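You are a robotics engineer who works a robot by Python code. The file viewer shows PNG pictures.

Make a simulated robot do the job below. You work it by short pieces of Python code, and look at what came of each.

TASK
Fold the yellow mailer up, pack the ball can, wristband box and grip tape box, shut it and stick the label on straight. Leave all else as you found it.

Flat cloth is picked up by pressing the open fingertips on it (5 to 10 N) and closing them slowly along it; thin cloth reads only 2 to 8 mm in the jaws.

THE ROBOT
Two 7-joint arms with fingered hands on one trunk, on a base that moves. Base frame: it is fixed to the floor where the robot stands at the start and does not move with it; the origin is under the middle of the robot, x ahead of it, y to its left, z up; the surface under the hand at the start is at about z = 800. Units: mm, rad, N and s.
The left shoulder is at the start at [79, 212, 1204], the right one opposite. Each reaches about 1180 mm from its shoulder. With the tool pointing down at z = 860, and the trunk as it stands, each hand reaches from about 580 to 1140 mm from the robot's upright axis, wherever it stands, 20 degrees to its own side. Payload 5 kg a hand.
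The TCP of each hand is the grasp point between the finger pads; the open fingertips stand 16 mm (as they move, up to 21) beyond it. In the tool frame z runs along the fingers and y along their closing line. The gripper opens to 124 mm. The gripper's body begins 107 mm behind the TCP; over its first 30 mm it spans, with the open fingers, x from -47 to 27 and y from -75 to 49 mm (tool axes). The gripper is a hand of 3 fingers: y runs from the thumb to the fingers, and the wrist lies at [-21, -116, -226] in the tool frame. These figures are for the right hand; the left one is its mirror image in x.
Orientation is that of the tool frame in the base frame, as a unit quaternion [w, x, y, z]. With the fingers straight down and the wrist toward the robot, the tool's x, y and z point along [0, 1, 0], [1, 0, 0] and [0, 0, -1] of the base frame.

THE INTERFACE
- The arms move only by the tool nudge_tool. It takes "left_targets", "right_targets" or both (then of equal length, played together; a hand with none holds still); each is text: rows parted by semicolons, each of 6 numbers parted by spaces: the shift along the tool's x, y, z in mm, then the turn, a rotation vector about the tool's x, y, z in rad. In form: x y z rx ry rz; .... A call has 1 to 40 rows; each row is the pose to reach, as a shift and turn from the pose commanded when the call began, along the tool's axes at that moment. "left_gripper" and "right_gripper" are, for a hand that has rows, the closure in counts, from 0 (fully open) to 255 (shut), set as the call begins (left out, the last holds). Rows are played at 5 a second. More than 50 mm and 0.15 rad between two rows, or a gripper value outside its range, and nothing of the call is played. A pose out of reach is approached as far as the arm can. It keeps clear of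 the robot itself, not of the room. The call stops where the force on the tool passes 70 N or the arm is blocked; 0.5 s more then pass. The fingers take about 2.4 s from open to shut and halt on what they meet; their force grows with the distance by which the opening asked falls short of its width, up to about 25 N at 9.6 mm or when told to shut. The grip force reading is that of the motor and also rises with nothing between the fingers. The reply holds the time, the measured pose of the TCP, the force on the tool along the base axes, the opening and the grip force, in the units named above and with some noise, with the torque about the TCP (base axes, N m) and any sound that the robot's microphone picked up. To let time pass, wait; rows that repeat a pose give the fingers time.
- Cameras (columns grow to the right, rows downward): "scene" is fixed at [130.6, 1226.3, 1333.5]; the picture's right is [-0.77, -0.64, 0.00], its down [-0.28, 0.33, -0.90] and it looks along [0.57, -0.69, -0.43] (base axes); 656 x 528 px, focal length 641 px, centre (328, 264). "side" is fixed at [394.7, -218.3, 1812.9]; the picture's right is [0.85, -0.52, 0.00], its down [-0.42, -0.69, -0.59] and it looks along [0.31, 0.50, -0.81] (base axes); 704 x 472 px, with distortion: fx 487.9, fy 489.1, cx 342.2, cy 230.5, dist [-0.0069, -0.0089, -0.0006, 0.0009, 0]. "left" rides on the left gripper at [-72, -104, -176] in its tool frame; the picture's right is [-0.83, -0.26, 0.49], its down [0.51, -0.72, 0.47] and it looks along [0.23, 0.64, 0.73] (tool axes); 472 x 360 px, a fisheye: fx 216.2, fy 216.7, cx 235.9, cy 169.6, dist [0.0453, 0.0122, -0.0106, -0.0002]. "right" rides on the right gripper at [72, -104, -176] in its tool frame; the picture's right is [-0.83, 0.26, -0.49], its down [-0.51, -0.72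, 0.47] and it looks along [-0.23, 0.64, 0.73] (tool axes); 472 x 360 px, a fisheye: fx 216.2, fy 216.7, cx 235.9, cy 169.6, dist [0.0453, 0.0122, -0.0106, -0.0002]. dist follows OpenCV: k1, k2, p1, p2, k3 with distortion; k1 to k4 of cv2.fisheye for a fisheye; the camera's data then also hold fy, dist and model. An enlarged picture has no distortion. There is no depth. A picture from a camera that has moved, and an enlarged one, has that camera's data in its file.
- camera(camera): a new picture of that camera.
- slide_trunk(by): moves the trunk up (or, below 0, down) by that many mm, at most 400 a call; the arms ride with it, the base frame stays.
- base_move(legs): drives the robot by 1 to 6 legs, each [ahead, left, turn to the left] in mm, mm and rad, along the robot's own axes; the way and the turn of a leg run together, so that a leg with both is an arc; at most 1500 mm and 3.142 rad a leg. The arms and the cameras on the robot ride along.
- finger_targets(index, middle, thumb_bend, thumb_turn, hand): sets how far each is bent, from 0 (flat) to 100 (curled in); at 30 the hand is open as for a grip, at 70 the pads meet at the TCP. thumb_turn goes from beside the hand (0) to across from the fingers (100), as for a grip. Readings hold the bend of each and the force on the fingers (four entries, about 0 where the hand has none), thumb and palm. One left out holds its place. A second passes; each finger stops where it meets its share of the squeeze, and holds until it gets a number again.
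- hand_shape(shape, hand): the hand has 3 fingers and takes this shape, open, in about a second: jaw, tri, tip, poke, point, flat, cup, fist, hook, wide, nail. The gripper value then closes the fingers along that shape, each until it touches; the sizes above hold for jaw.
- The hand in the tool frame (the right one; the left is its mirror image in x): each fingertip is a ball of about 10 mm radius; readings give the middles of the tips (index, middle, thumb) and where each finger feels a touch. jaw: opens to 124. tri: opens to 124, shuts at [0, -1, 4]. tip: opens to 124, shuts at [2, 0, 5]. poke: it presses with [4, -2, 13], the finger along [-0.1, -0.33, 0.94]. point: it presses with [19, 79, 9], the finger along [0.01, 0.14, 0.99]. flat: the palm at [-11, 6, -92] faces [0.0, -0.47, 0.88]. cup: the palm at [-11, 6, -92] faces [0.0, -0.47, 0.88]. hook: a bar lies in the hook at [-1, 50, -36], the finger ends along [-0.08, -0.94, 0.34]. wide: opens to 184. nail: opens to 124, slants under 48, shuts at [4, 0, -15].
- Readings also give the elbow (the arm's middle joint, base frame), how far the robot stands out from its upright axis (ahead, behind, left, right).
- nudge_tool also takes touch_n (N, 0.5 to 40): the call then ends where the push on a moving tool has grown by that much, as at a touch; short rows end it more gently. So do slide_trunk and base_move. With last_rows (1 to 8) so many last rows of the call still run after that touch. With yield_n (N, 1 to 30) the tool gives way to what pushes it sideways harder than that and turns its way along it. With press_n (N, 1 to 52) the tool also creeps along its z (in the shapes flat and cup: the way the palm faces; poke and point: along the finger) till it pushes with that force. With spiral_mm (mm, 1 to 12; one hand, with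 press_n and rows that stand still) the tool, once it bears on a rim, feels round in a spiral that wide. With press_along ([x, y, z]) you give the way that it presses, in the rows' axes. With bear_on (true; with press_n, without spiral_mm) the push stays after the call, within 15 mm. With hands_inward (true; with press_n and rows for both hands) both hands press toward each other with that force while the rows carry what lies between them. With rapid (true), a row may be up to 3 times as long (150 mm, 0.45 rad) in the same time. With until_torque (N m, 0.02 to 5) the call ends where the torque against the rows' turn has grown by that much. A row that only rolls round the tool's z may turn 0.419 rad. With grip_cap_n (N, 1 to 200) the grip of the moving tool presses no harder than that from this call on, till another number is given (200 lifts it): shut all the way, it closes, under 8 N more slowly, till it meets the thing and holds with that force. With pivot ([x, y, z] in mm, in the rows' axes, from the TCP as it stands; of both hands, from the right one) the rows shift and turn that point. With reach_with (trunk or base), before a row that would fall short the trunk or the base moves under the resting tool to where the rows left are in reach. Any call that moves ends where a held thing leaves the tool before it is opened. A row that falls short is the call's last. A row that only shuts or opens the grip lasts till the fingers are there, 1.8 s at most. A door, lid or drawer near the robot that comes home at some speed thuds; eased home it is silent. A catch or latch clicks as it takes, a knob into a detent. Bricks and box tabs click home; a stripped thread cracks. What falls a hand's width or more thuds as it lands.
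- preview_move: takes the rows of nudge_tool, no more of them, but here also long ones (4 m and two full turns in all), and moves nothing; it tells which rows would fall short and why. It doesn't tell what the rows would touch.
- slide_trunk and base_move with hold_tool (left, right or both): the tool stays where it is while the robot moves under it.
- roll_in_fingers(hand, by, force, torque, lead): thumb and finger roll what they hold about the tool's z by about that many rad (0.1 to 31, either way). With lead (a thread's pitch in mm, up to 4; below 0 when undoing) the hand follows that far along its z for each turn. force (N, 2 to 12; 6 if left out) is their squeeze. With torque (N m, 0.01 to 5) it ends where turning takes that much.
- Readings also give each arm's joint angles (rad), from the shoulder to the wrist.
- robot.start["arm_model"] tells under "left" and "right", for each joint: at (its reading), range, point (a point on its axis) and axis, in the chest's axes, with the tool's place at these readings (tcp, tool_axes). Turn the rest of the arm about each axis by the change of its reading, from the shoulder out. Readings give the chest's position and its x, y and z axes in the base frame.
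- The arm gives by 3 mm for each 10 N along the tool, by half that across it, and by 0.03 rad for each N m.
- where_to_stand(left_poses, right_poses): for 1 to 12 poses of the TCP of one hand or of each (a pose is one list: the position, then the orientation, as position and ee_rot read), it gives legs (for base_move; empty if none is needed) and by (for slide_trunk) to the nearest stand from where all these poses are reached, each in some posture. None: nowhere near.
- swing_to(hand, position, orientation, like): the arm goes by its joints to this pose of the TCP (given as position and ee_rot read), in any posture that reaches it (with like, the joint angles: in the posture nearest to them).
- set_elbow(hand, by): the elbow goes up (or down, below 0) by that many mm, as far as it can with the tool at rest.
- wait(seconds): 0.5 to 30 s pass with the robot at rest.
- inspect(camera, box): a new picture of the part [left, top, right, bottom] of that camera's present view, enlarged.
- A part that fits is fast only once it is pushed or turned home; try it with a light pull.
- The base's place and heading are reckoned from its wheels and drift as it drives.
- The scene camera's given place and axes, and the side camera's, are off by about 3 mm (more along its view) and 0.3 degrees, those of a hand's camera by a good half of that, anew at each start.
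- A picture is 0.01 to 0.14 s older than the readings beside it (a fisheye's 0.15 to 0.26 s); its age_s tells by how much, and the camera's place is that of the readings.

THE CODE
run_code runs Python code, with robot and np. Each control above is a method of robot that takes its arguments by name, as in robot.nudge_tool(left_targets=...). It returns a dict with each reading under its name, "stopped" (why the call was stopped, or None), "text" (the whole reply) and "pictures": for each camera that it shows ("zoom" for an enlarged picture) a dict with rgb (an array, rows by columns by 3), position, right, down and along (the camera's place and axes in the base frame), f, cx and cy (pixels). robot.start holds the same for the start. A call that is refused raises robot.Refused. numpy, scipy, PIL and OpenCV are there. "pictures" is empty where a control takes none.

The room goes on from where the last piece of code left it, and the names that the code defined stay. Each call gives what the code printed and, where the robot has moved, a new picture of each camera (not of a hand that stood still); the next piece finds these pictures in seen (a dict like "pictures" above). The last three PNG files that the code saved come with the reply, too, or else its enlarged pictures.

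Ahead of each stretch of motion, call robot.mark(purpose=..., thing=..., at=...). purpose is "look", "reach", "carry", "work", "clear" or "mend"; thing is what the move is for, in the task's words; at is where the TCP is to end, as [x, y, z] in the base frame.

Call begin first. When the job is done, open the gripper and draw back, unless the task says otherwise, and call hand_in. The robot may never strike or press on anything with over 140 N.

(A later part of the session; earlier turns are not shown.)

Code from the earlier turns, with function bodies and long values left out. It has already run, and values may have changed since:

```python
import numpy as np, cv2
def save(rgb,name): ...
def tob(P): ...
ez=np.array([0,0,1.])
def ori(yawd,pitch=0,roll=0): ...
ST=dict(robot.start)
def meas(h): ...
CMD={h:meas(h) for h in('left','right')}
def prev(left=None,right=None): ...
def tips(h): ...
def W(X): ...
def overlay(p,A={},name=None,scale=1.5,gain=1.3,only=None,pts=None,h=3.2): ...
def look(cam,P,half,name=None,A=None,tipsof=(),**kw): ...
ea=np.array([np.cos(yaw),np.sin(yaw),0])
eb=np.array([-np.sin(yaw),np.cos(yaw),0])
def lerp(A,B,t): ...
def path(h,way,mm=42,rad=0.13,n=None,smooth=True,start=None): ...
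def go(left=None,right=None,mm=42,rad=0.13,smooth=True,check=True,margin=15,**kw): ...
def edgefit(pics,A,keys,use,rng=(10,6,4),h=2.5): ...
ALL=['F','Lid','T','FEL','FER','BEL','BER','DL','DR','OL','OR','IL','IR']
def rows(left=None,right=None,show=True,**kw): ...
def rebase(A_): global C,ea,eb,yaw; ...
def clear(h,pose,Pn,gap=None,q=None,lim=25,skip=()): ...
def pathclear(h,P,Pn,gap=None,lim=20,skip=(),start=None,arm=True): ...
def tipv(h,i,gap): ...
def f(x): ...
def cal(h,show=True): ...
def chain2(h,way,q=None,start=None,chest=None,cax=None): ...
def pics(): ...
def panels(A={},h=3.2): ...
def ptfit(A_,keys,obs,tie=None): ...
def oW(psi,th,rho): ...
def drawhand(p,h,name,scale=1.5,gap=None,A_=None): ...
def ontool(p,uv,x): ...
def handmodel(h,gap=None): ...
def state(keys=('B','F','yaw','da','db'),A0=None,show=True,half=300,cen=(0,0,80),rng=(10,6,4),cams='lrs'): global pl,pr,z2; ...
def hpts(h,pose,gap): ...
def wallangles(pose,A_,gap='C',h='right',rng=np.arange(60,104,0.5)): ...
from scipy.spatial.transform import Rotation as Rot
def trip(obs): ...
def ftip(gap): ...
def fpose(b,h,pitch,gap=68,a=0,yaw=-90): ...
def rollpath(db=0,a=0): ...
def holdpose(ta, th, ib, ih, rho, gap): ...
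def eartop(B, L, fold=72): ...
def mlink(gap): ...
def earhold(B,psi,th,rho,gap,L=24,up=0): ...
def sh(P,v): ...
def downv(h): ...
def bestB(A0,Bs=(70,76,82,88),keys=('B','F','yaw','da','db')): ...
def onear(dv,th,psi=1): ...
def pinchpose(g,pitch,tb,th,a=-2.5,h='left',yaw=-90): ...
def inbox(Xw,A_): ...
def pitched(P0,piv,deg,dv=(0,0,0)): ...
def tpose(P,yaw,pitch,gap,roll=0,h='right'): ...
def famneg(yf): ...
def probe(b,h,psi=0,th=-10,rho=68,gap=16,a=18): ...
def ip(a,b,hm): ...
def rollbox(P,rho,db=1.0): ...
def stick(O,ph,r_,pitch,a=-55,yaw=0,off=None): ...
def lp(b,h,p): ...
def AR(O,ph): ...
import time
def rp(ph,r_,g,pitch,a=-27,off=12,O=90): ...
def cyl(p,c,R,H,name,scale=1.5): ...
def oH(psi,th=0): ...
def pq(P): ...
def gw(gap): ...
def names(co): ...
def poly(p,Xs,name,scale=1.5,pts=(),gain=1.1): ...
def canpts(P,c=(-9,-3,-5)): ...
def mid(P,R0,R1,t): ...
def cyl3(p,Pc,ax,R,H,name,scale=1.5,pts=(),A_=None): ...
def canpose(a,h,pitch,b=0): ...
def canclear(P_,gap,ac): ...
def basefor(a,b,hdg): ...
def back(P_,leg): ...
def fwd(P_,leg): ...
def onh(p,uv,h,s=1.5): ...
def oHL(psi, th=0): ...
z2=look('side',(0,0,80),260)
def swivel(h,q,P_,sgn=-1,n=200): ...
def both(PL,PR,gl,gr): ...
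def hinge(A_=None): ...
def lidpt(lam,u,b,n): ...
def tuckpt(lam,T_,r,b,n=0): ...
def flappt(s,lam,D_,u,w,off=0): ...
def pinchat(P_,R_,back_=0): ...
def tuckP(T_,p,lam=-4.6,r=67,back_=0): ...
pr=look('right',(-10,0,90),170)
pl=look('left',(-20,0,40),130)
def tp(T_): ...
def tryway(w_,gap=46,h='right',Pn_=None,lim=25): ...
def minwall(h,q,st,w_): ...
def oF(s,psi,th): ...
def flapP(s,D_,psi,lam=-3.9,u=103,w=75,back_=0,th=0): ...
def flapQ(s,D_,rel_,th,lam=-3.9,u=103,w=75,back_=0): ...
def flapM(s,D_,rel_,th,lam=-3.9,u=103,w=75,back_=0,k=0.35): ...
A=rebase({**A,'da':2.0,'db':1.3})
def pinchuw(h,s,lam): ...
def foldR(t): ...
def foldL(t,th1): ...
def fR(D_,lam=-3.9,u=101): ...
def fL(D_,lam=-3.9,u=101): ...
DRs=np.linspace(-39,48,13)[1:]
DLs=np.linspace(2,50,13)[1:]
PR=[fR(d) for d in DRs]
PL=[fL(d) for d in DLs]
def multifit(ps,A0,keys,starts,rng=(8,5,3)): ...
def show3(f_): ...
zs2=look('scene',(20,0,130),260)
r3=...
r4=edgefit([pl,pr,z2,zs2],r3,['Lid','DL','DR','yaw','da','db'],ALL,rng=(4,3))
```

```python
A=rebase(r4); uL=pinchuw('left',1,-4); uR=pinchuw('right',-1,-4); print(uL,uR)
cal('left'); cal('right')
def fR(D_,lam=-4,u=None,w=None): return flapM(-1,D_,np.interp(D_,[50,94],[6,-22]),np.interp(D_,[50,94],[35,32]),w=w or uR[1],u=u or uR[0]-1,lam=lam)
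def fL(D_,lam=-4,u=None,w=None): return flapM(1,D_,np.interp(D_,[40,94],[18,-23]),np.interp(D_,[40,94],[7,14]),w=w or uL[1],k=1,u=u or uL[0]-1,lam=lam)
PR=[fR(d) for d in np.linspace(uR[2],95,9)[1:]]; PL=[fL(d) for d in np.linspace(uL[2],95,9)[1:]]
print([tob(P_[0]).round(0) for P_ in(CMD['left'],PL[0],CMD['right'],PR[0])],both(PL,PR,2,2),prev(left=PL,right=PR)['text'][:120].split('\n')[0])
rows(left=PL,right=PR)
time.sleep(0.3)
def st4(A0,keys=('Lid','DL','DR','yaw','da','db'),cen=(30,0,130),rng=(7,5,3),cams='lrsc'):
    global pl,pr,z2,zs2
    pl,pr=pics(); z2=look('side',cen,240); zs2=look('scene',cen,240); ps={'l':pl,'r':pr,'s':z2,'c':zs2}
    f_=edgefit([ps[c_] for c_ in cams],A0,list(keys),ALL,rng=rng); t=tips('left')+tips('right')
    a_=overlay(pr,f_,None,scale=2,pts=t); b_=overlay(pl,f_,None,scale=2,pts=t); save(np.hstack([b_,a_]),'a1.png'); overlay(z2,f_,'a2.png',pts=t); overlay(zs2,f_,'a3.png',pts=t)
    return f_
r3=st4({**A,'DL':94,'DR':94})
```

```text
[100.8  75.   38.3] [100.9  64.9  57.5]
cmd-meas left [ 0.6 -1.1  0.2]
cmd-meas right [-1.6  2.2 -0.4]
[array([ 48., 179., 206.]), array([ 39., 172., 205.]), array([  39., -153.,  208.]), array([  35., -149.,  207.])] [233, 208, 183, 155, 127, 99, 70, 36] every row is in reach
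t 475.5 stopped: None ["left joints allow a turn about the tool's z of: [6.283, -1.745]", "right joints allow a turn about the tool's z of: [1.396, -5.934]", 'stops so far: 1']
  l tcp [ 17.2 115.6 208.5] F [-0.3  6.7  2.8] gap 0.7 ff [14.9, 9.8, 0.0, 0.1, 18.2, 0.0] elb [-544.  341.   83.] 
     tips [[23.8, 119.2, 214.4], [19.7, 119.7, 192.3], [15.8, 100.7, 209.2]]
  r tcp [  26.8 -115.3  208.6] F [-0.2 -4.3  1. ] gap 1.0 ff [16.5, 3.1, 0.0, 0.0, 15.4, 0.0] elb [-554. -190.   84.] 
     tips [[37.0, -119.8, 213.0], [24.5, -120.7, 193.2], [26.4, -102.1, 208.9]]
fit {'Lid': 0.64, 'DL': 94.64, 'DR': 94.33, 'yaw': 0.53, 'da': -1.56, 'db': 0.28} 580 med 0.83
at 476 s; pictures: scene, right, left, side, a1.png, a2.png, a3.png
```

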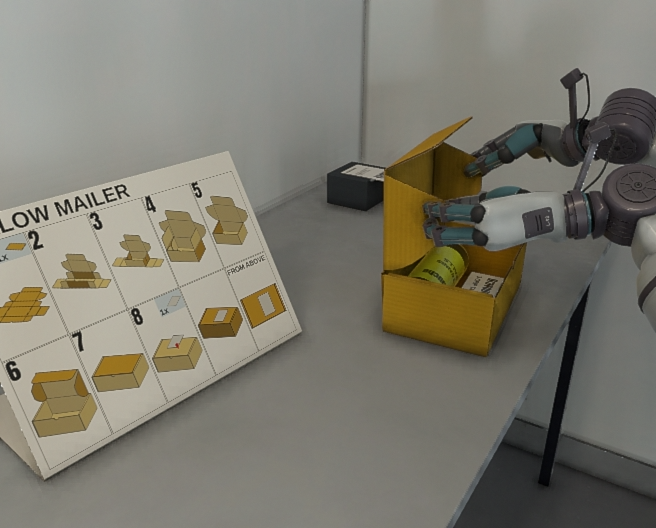

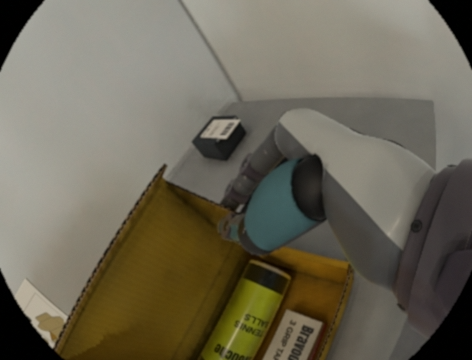

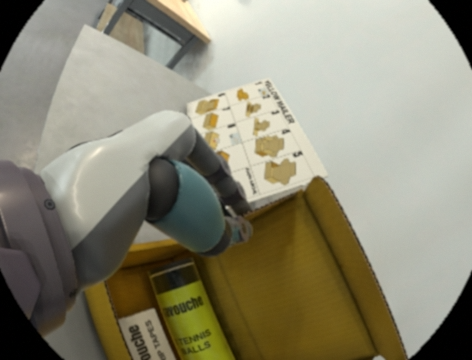

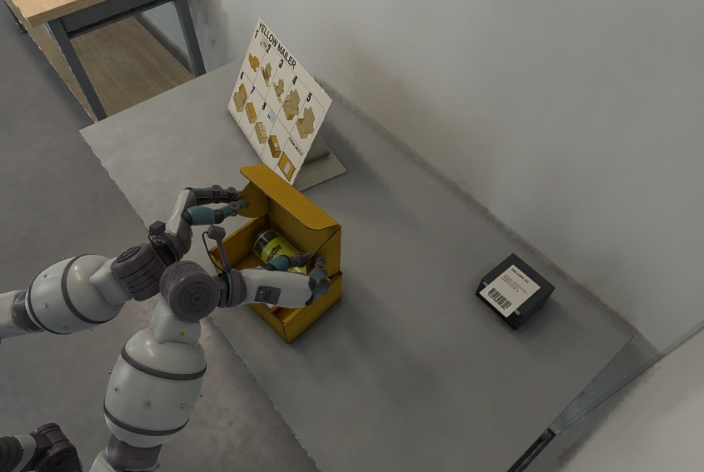

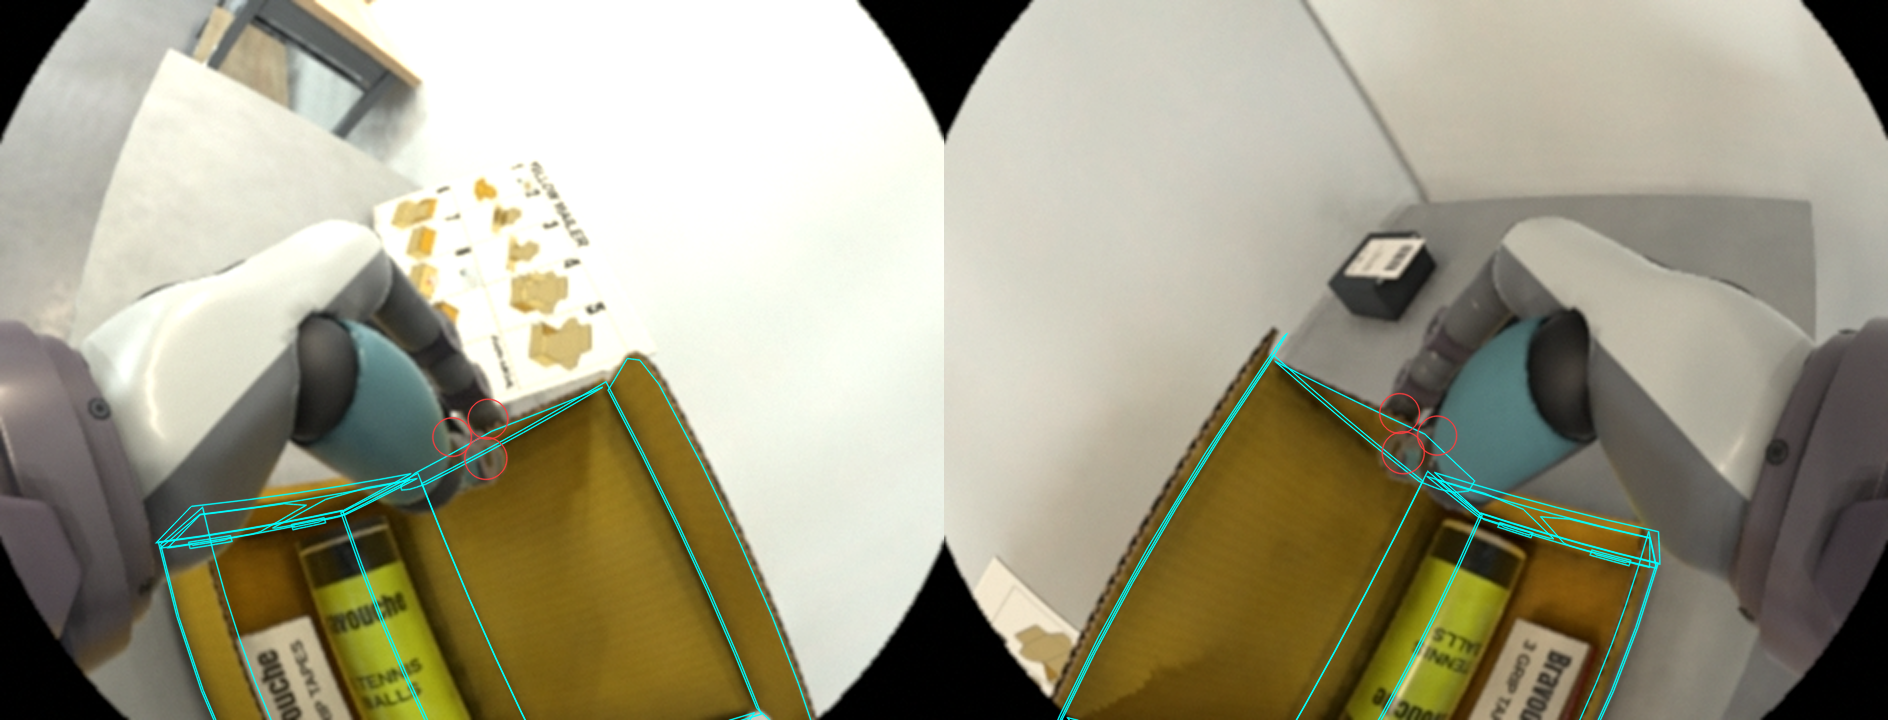

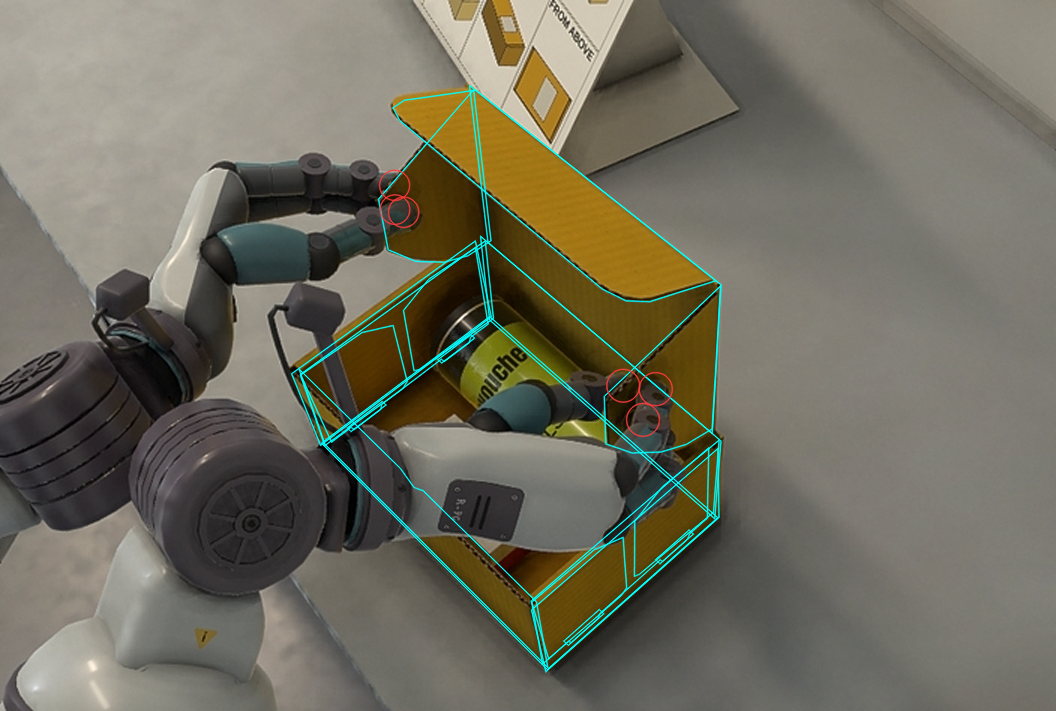

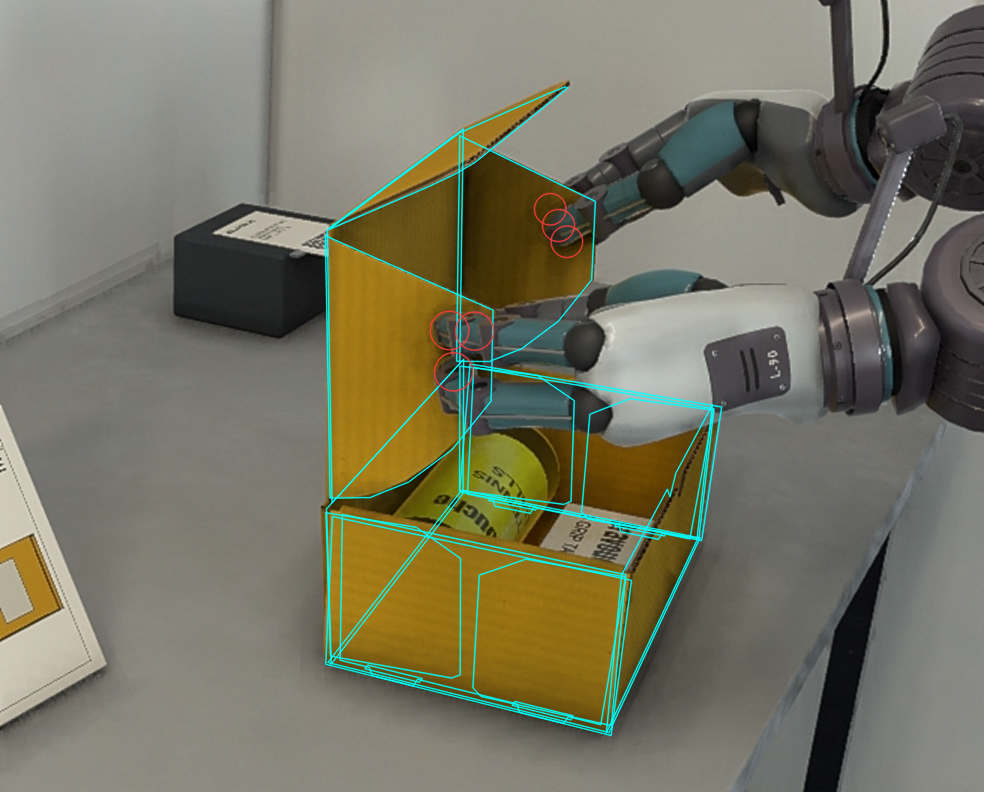

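```python
cal('left'); cal('right'); L0,R0_=CMD['left'],CMD['right']
Hh_=hinge(); piv=W((Hh_[0]-1.5,0,Hh_[1]))
def lean(P_,deg,k=1.,db=0,dyaw=0):
    Rr=Rot.from_rotvec(-eb*np.radians(deg)).as_matrix(); Rk=Rot.from_rotvec(ez*np.radians(dyaw)).as_matrix()@Rot.from_rotvec(eb*np.radians(deg*k)).as_matrix()
    c_=P_[0]+P_[1]@[0,0,4.5]; c2=piv+Rr@(c_-piv)+eb*db; R2=Rk@P_[1]; return (c2-R2@[0,0,4.5],R2)
print(tob(lean(L0,40,0)[0]), lean(L0,40,1)[1][:,2]@np.array([ea,eb,ez]).T, lean(L0,40,-1)[1][:,2]@np.array([ea,eb,ez]).T)
```

```text
cmd-meas left [ 0.  -3.4 -2.3]
cmd-meas right [ 0.5  2.5 -1.4]
[-34.57161002 112.2224216  139.31618489] [ 0.57106049 -0.29772212 -0.76501729] [ 0.85255857 -0.29772212  0.42954094]
at 476 s; pictures: scene, side
```

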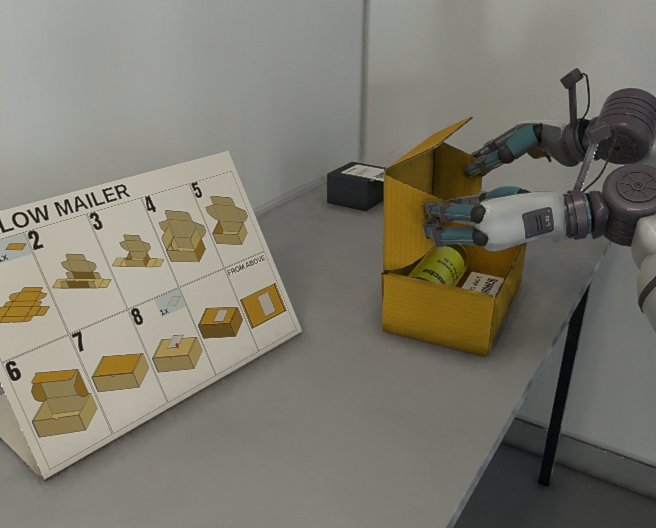

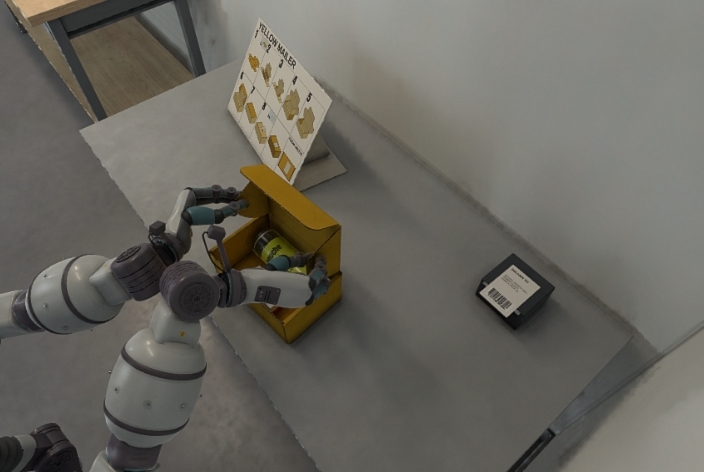

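```python
for kl,kr,dy in((-0.1,-0.3,3),(-0.25,-0.25,3),(0,-0.5,4)):
    ds=np.linspace(0,42,11)[1:]
    PL=[lean(L0,d,kl,db=1.0*d/42,dyaw=-dy*min(1,d/15)) for d in ds]; PR=[lean(R0_,d,kr,db=-1.0*d/42,dyaw=dy*min(1,d/15)) for d in ds]
    Pe=panels({**A,'DL':92,'DR':92,'Lid':42})
    print(both(PL,PR,2,2),prev(left=PL,right=PR)['text'][:120].split('\n')[0],clear('left',PL[-1],Pe,2,lim=16,skip=('DL',)),clear('right',PR[-1],Pe,2,lim=16,skip=('DR',)),chain2('left',PL[-1:])[1],chain2('right',PR[-1:])[1])
```

```text
[41, 46, 52, 55, 54, 53, 52, 51, 51, 50] every row is in reach {'FEL:middle': 12, 'OL:middle': 8, 'IL:middle': 9} {} (-608,376,72|w661 c999 t125 e0 j4 1.9) (-681,-201,74|w336 c999 t147 e0 j4 2.1)
[43, 50, 56, 61, 61, 61, 62, 62, 63, 63] every row is in reach {'FEL:middle': 12, 'OL:middle': 8, 'IL:middle': 9} {} (-610,381,72|w661 c999 t106 e0 j4 1.8) (-675,-204,75|w333 c999 t154 e0 j4 2.1)
[41, 46, 53, 56, 55, 54, 53, 53, 53, 54] every row is in reach {'FEL:middle': 12, 'OL:middle': 9, 'IL:middle': 9} {'OR:middle': 16, 'IR:middle': 16} (-605,376,72|w662 c999 t137 e0 j4 1.9) (-703,-181,72|w342 c999 t120 e0 j4 2.0)
at 476 s; pictures: scene, side
```

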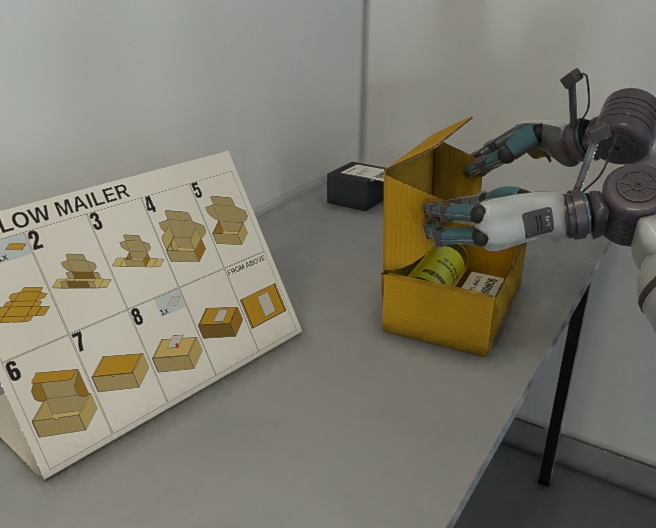

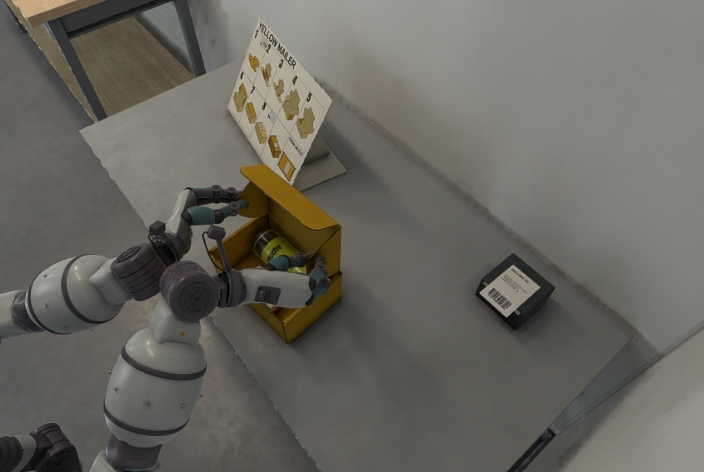

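```python
ds=np.linspace(0,42,11)[1:]
PL=[lean(L0,d,-0.25,db=1.0*d/42,dyaw=-3*min(1,d/15)) for d in ds]; PR=[lean(R0_,d,-0.3,db=-1.0*d/42,dyaw=3*min(1,d/15)) for d in ds]
robot.mark(purpose='work',thing='lid of the yellow mailer: lower it with the dust flaps inside',at=[float(v) for v in PR[-1][0]])
rows(left=PL[:6],right=PR[:6],left_gripper=255,right_gripper=255,grip_cap_n=13)
time.sleep(0.3)
r3=st4({**A,'DL':94,'DR':94,'Lid':25},keys=('B','Lid','DL','DR','yaw','da','db'),cen=(10,0,120))
```

```text
t 477.1 stopped: None ["left joints allow a turn about the tool's z of: [6.283, -2.094]", "right joints allow a turn about the tool's z of: [1.92, -2.793]", 'stops so far: 1']
  l tcp [-21.6 115.  170.2] F [-1.5  4.4  3. ] gap 1.7 ff [10.7, 8.9, 0.1, 0.0, 14.6, 0.1] elb [-593.  374.   78.] 
     tips [[-14.7, 119.3, 177.3], [-17.1, 119.2, 153.2], [-24.4, 99.4, 168.8]]
  r tcp [ -12.4 -116.8  174.8] F [-0.5 -4.7  2.6] gap 0.3 ff [15.7, 1.0, 0.0, 0.1, 11.9, 0.0] elb [-639. -205.   77.] 
     tips [[-2.9, -122.0, 179.3], [-13.0, -123.9, 158.3], [-12.9, -104.3, 173.6]]
fit {'B': 87.36, 'Lid': 22.24, 'DL': 93.42, 'DR': 95.31, 'yaw': 0.86, 'da': -1.38, 'db': -1.07} 588 med 0.86
at 477 s; pictures: scene, right, left, side, a1.png, a2.png, a3.png
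```

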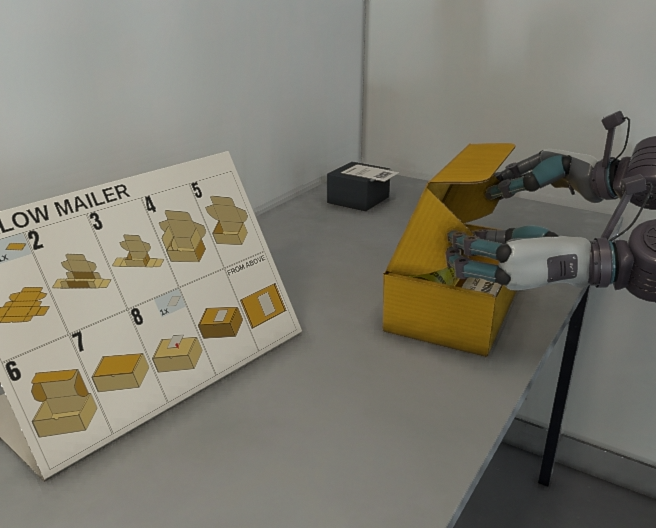

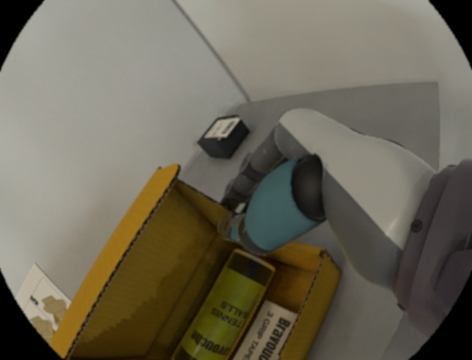

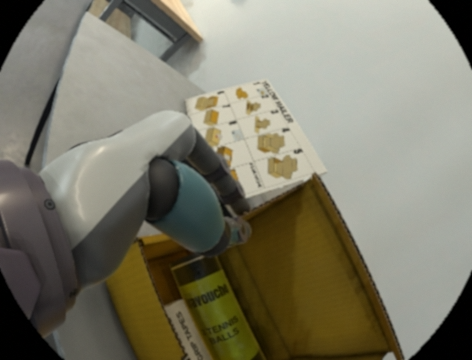

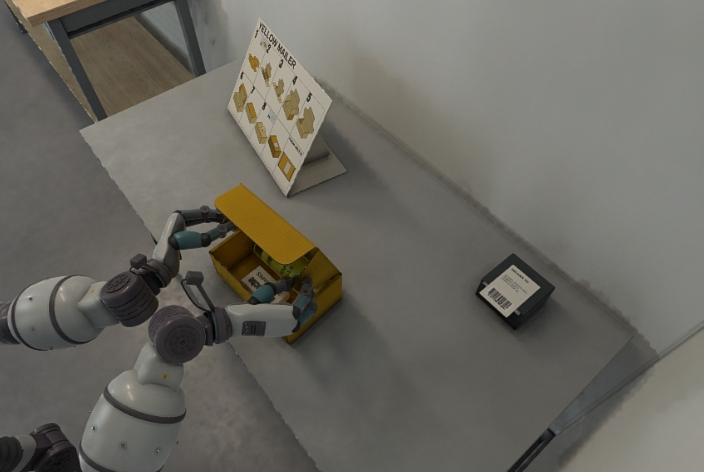

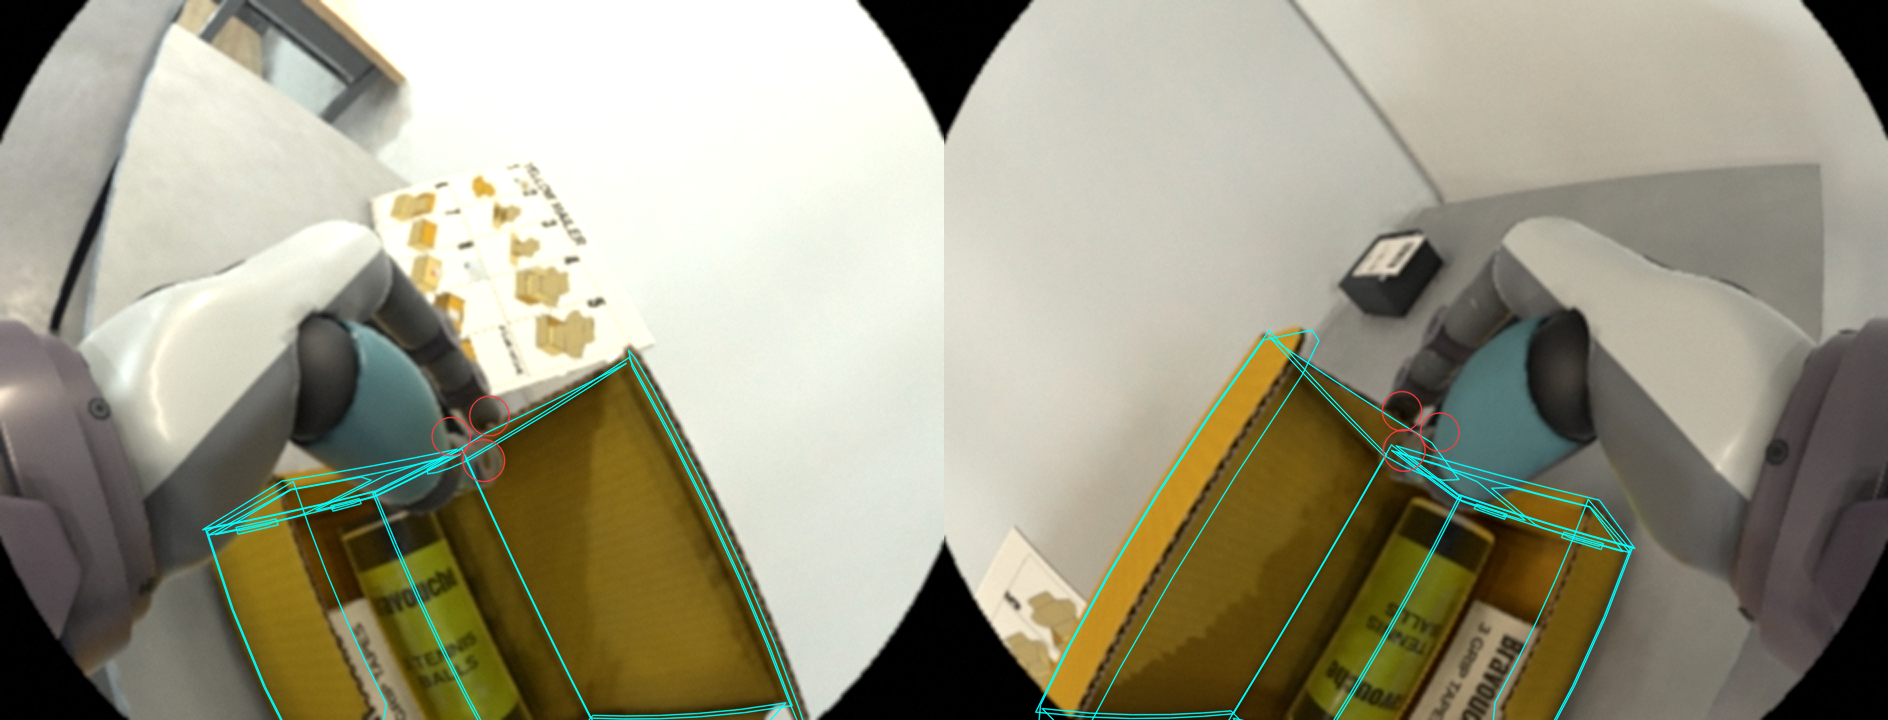

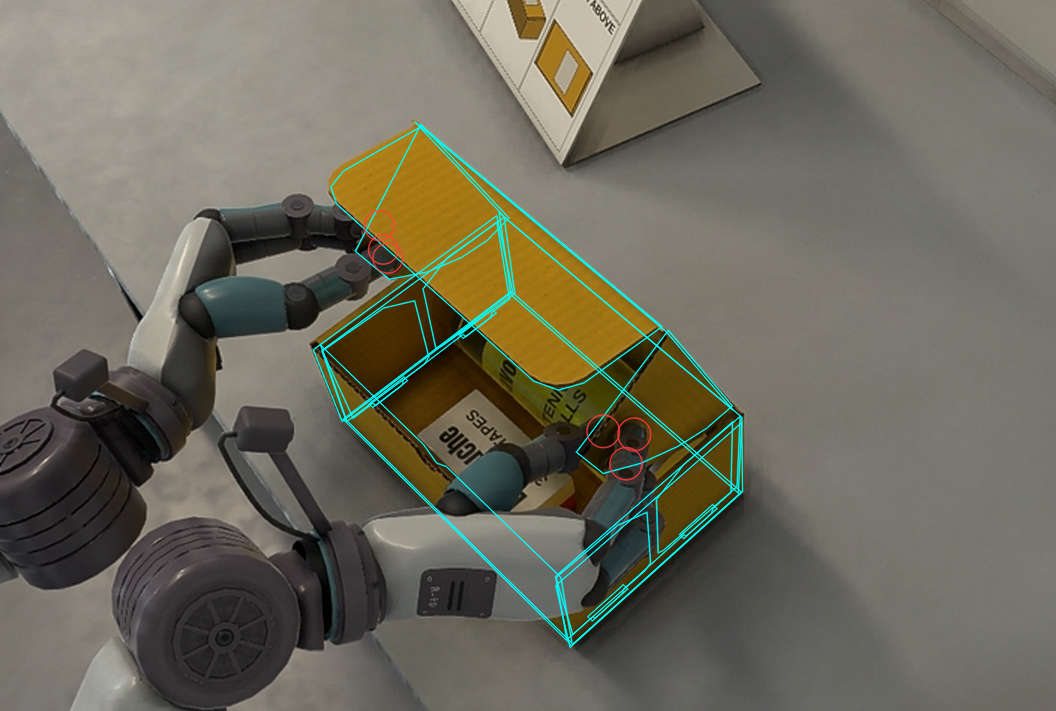

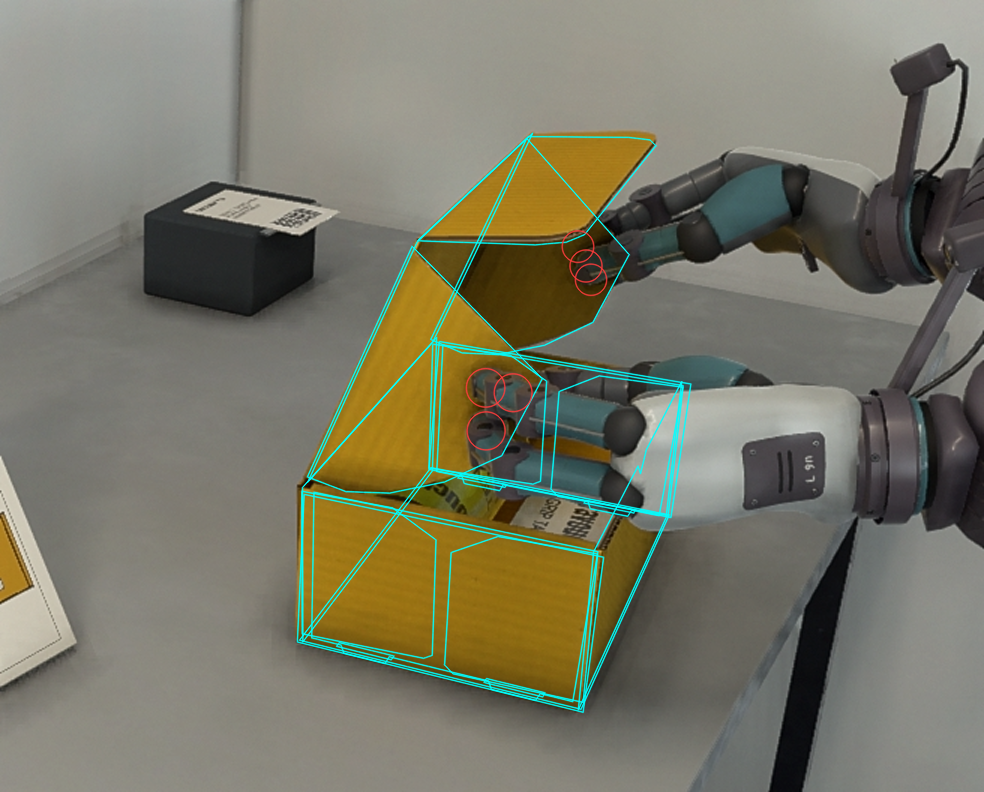

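```python
rows(left=PL[6:],right=PR[6:])
time.sleep(0.3)
r3=st4({**r3,'Lid':39},keys=('B','Lid','T','DL','DR','yaw','da','db'),cen=(0,0,120))
z=look('side',(30,-120,110),80); save(cv2.resize(np.clip(z['rgb']*1.6,0,255).astype(np.uint8),None,fx=1.3,fy=1.3),'a1.png')
z=look('scene',(30,120,110),80); save(cv2.resize(np.clip(z['rgb']*1.3,0,255).astype(np.uint8),None,fx=1.3,fy=1.3),'a2.png')
```

```text
t 478.3 stopped: None ["left joints allow a turn about the tool's z of: [4.363, -2.269]", "right joints allow a turn about the tool's z of: [2.269, -5.585]", 'stops so far: 1']
  l tcp [-37.1 114.8 136.7] F [-0.7  3.   1.9] gap 0.9 ff [8.8, 7.7, 0.0, 0.0, 12.9, 0.1] elb [-612.  380.   74.] 
     tips [[-29.0, 119.9, 144.5], [-31.4, 118.9, 120.1], [-39.0, 99.7, 135.8]]
  r tcp [ -29.3 -115.8  143.1] F [-2.2 -5.   3.3] gap 0.5 ff [16.2, 0.6, 0.1, 0.0, 11.9, 0.0] elb [-685. -195.   73.] 
     tips [[-20.2, -121.0, 148.3], [-27.9, -123.0, 127.4], [-29.7, -103.3, 141.9]]
fit {'B': 85.35, 'Lid': 40.56, 'T': 56.9, 'DL': 93.6, 'DR': 95.02, 'yaw': 0.45, 'da': -1.89, 'db': -0.94} 570 med 1.0
at 478 s; pictures: scene, right, left, side, a3.png, a1.png, a2.png
```

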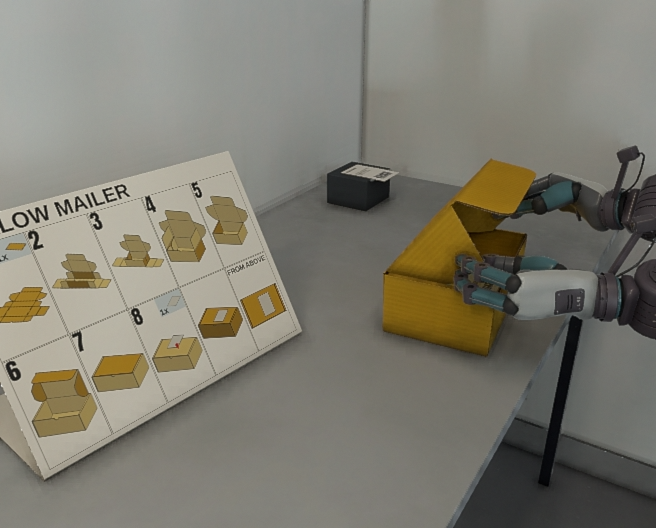

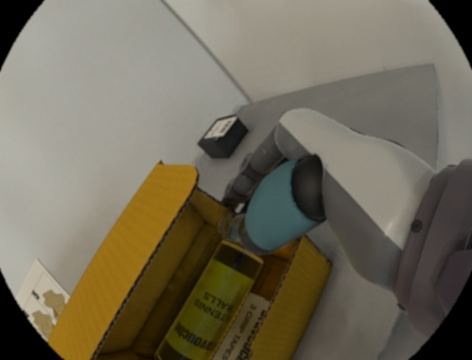

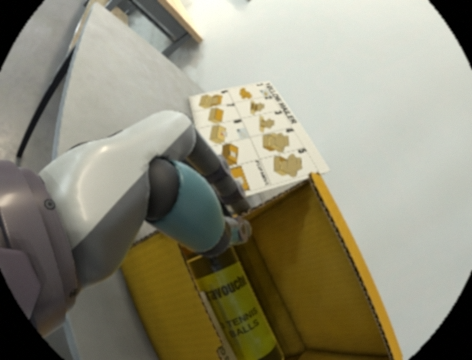

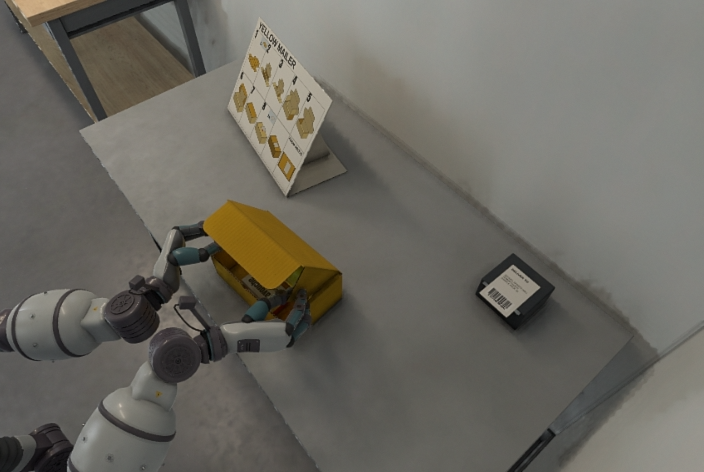

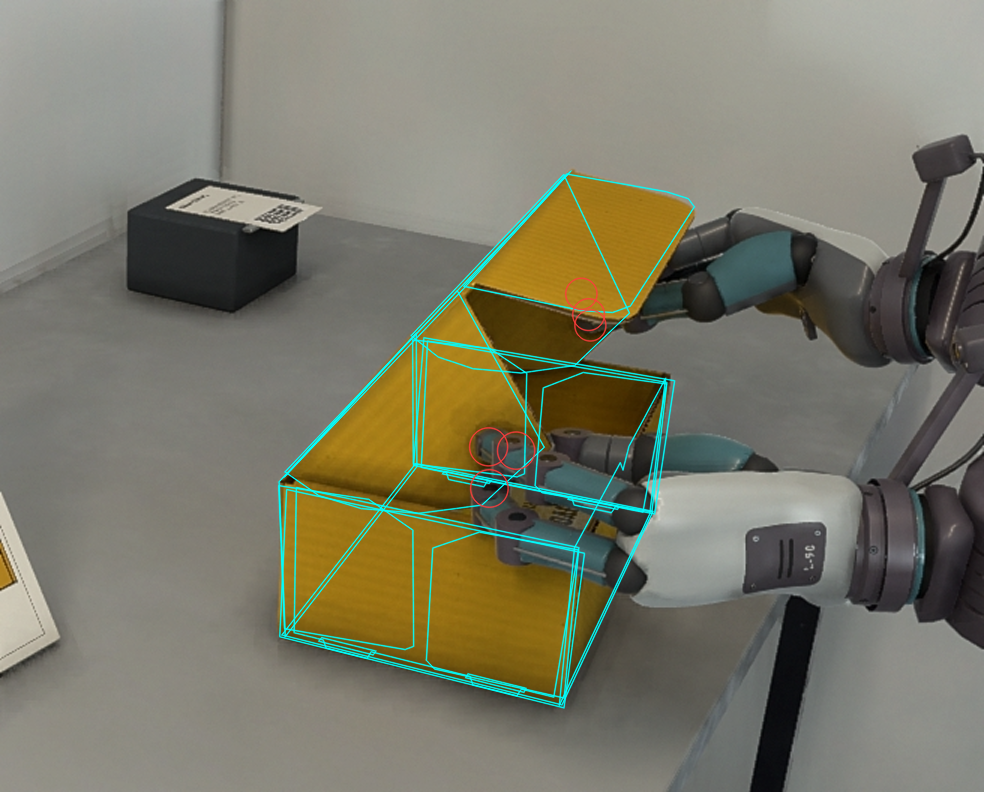

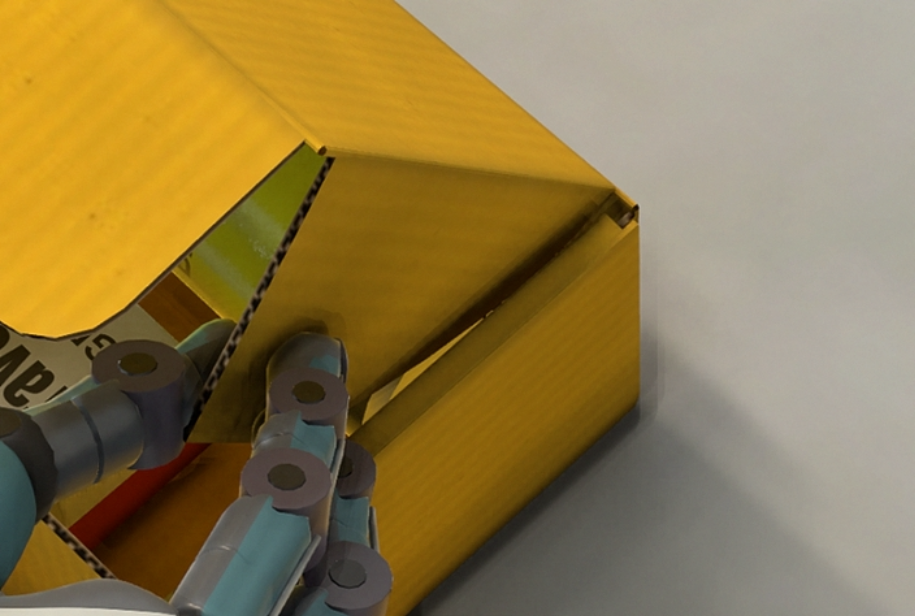

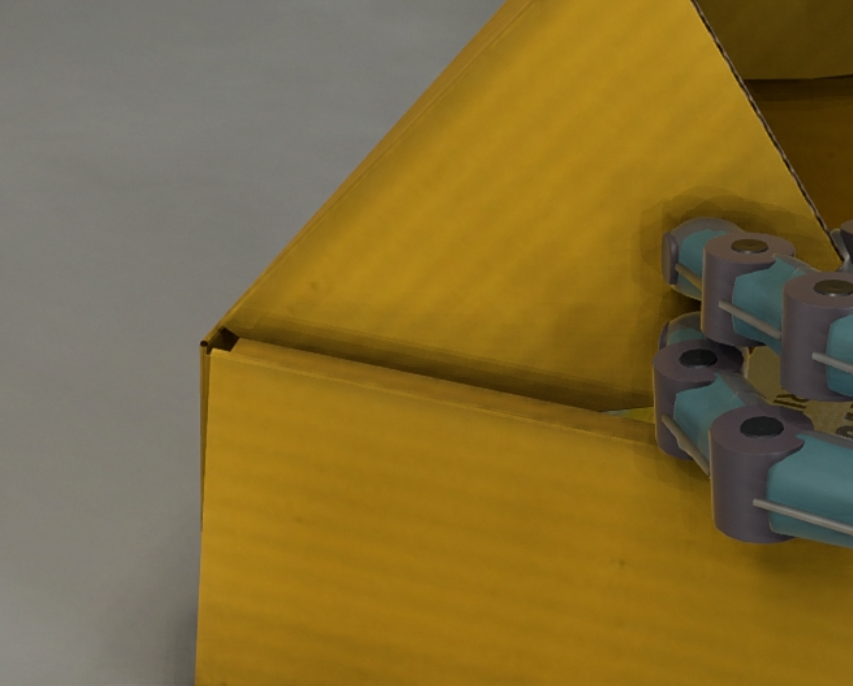

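```python
A=rebase({**r3,'B':86,'Lid':40}); cal('left'); cal('right')
def corner(lam,T_,r=48,g=48,b=-25,lift=0):
    th_=tuckpt(lam,T_,r,b,-11.6); l=np.radians(lam); t=np.radians(T_)
    ut=158+r*np.cos(t)+11.6*np.sin(t); nt=r*np.sin(t)-11.6*np.cos(t); dn=nt+11.6+lift; du=np.sqrt(max((g+20)**2-dn**2,25))
    f_=lidpt(lam,ut-du,b,-11.6-lift); d=f_-th_; return tpose(th_,0,np.degrees(np.arctan2(d[2],d[0])),g)
for lam in(36,50,61,66):
    P_=corner(lam,108); print(lam,tob(P_[0]).round(),np.degrees(np.arcsin(P_[1][2,1])).round(),[tob(P_[0]+P_[1]@tipv('right',i,48)).round() for i in range(3)],tuckpt(lam,108,81,0).round(),clear('right',P_,panels({**A,'Lid':lam+4,'T':108}),48,lim=12))
C1=corner(37,106); top=sh(C1,ez*80-ea*8)
Rout=sh(CMD['right'],-eb*5); Rb_=(Rout[0]-Rout[1][:,2]*48-eb*8,Rout[1])
w_=[Rb_,mid((-75,-185,215),Rout[1],top[1],.3),mid((-40,-110,290),Rout[1],top[1],.75),top]
Pn=panels({**A,'DL':89,'DR':89})
PP=path('right',w_,start=Rout); print(minwall('right',np.array(ST['right_joint angles']),CMD['right'],w_+[C1,corner(66,108)])[1:]); print(len(PP),prev(right=PP)['text'][:100].split('\n')[0],pathclear('right',PP,Pn,40,lim=20,start=Rout),both([CMD['left']]*(len(PP)+1),PP+[C1],2,48))
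print(clear('left',meas('left'),panels({**A,'T':108}),2,lim=20,skip=('DL',)))
```

```text
cmd-meas left [ 0.2 -1.5 -2.1]
cmd-meas right [ 1.5  1.8 -0.9]
36 [ -9. -25. 206.] 9.0 [array([ 25., -16., 208.]), array([ 25., -41., 208.]), array([-42., -25., 196.])] [-52.   0. 163.] {'Lid:middle': 2, 'Lid:index': 2, 'T:thumb': 2}
50 [-32. -25. 179.] 23.0 [array([  1., -16., 189.]), array([  1., -41., 189.]), array([-61., -25., 162.])] [-63.   0. 127.] {'Lid:middle': 2, 'Lid:index': 2, 'T:thumb': 2}
61 [-44. -25. 155.] 34.0 [array([-14., -16., 171.]), array([-14., -41., 171.]), array([-70., -25., 132.])] [-65.   0.  98.] {'Lid:middle': 2, 'Lid:index': 2, 'T:thumb': 2}
66 [-49. -25. 143.] 39.0 [array([-20., -16., 162.]), array([-20., -41., 162.]), array([-72., -25., 118.])] [-64.   0.  84.] {'F:thumb': 9, 'Lid:middle': 2, 'Lid:index': 2, 'T:thumb': 2}
(83, np.float64(0.9), [(-723, -216, 84), (-674, -408, 176), (-485, -457, 276), (-376, -388, 288), (-405, -391, 261), (-528, -413, 205)])
14 every row is in reach {'DR:thumb': (6, 1), 'T:thumb': (16, 8)} [89, 126, 159, 186, 203, 208, 211, 213, 215, 211, 204, 191, 175, 159, 111]
{'T:thumb': 11, 'FEL:middle': 14, 'OL:middle': 11, 'IL:middle': 11}
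at 478 s; pictures: scene, side
```

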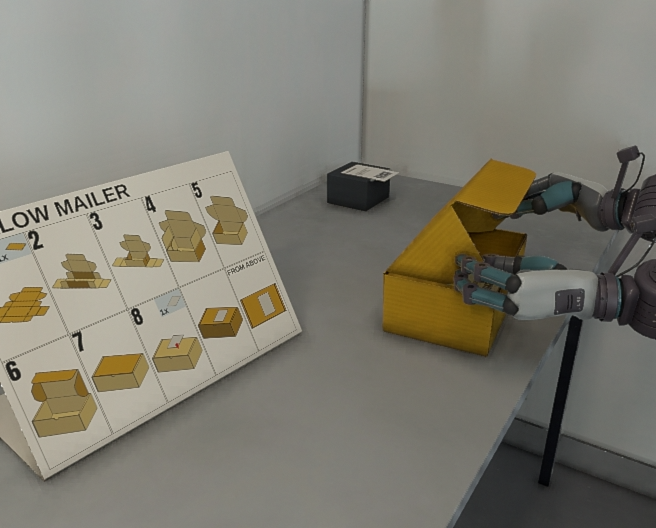

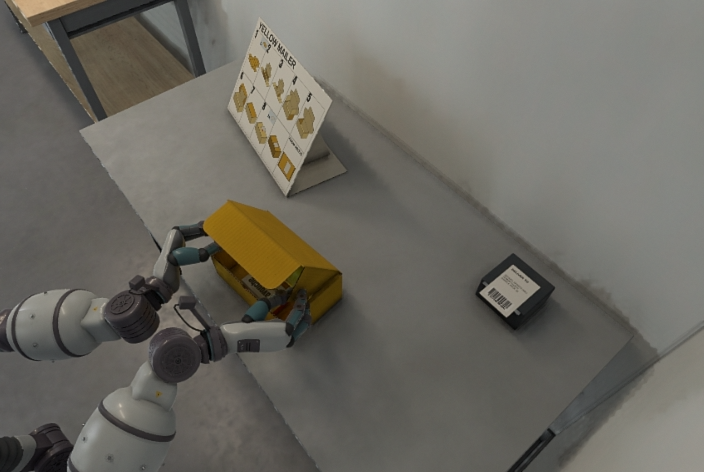

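```python
Rn=oF(-1,-15,35)
c2={'a':[Rb_,(W((-70,-165,205)),oF(-1,0,28)),mid((-35,-120,280),Rn,top[1],.5),top],
    'b':[Rb_,(W((-60,-175,205)),oF(-1,-10,30)),mid((-25,-130,275),Rn,ori(-20,12,0),.6),top],
    'c':[Rb_,mid((-112,-125,215),Rout[1],top[1],.3),mid((-70,-60,290),Rout[1],top[1],.7),top]}
for k_,w_ in c2.items():
    PP=path('right',w_,start=Rout); print(k_,minwall('right',np.array(ST['right_joint angles']),CMD['right'],w_+[C1,corner(66,108)])[1:]); print('  ',len(PP),pathclear('right',PP,Pn,40,lim=20,start=Rout),min(both([CMD['left']]*(len(PP)+1),PP+[C1],2,48)))
```

```text
a (226, np.float64(0.9), [(-723, -216, 84), (-651, -135, 67), (-509, -239, 112), (-399, -288, 190), (-443, -295, 164), (-613, -311, 116)])
   17 {'DR:thumb': (7, 1), 'T:thumb': (-6, 5)} 81
b (268, np.float64(0.87), [(-723, -216, 84), (-615, -87, 68), (-486, -194, 109), (-407, -246, 165), (-455, -253, 140), (-637, -265, 95)])
   19 {'DR:thumb': (6, 1), 'T:thumb': (-4, 6)} 59
c (138, np.float64(0.9), [(-723, -216, 84), (-688, -363, 144), (-483, -404, 219), (-380, -374, 269), (-412, -377, 242), (-543, -399, 188)])
   14 {'DR:thumb': (9, 1), 'T:index': (12, 6), 'T:thumb': (20, 7), 'T:middle': (14, 7)} 86
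at 478 s; pictures: none, as the robot has not moved
```

```python
w_=[Rb_,(W((-100,-178,200)),oF(-1,0,28)),mid((-60,-140,290),Rn,top[1],.5),top]
PP=path('right',w_,start=Rout); mw=minwall('right',np.array(ST['right_joint angles']),CMD['right'],w_+[C1,corner(66,108)]); pc=pathclear('right',PP[1:],Pn,44,lim=25,start=PP[0],arm=False); print(mw[1:],pc,min(both([CMD['left']]*(len(PP)+1),PP+[C1],2,48)))
if mw[1]>120 and min([v[0] for k,v in pc.items() if k[0]=='T']+[99])>10:
    robot.mark(purpose='clear',thing='right dust flap of the yellow mailer',at=[float(v) for v in Rb_[0]])
    Lout=sh(CMD['left'],eb*4)
    rows(left=[lerp(CMD['left'],Lout,.5),Lout],right=[lerp(CMD['right'],Rout,.5),Rout],show=False); print(ST['left_force'],ST['right_force'])
    rows(right=[Rout]*2,right_gripper=gw(34),show=False); print(ST['right_finger_gap'],ST['right_finger forces'],ST['left_force'])
    robot.mark(purpose='reach',thing='lid and tuck flap of the yellow mailer',at=[float(v) for v in C1[0]])
    go(right=w_,mm=32,rad=0.12,right_gripper=gw(48))
    time.sleep(0.3)
    r3=st4({**A,'DL':90,'DR':89},keys=('B','Lid','T','DL','DR','yaw','da','db'),cen=(0,0,140))
```

```text
(221, np.float64(0.9), [(-723, -216, 84), (-685, -145, 68), (-524, -261, 114), (-398, -294, 193), (-442, -300, 168), (-610, -316, 119)]) {'DR:thumb': (17, 1), 'T:thumb': (15, 5)} 83
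[-0.1, 2.5, 0.7] [-2.0, -3.3, 3.0]
35.2 [0.0, 0.0, 0.0, 0.0, 0.0, 0.0] [-1.5, 2.7, 2.5]
t 485.8 stopped: None ["right joints allow a turn about the tool's z of: [0.524, -4.189]", 'stops so far: 1']
  l tcp [-33.8 120.1 134.7] F [-1.8  1.8  1.4] gap 0.4 ff [5.0, 9.1, 0.0, 0.0, 12.5, 0.1] elb [-610.  394.   73.] 
     tips [[-27.0, 124.5, 141.4], [-27.2, 124.2, 119.1], [-36.0, 105.9, 135.9]]
  r tcp [-22.2 -24.5 285.6] F [-0.3 -0.3  0.2] gap 47.7 ff [0.0, 0.1, 0.0, 0.0, 0.0, 0.0] elb [-391. -317.  208.] 
     tips [[11.7, -15.4, 286.8], [12.4, -39.7, 287.0], [-54.8, -24.6, 276.5]]
fit {'B': 86.3, 'Lid': 39.91, 'T': 55.11, 'DL': 88.47, 'DR': 91.42, 'yaw': -1.02, 'da': -0.77, 'db': -5.72} 651 med 0.69
at 486 s; pictures: scene, right, left, side, a1.png, a2.png, a3.png
```

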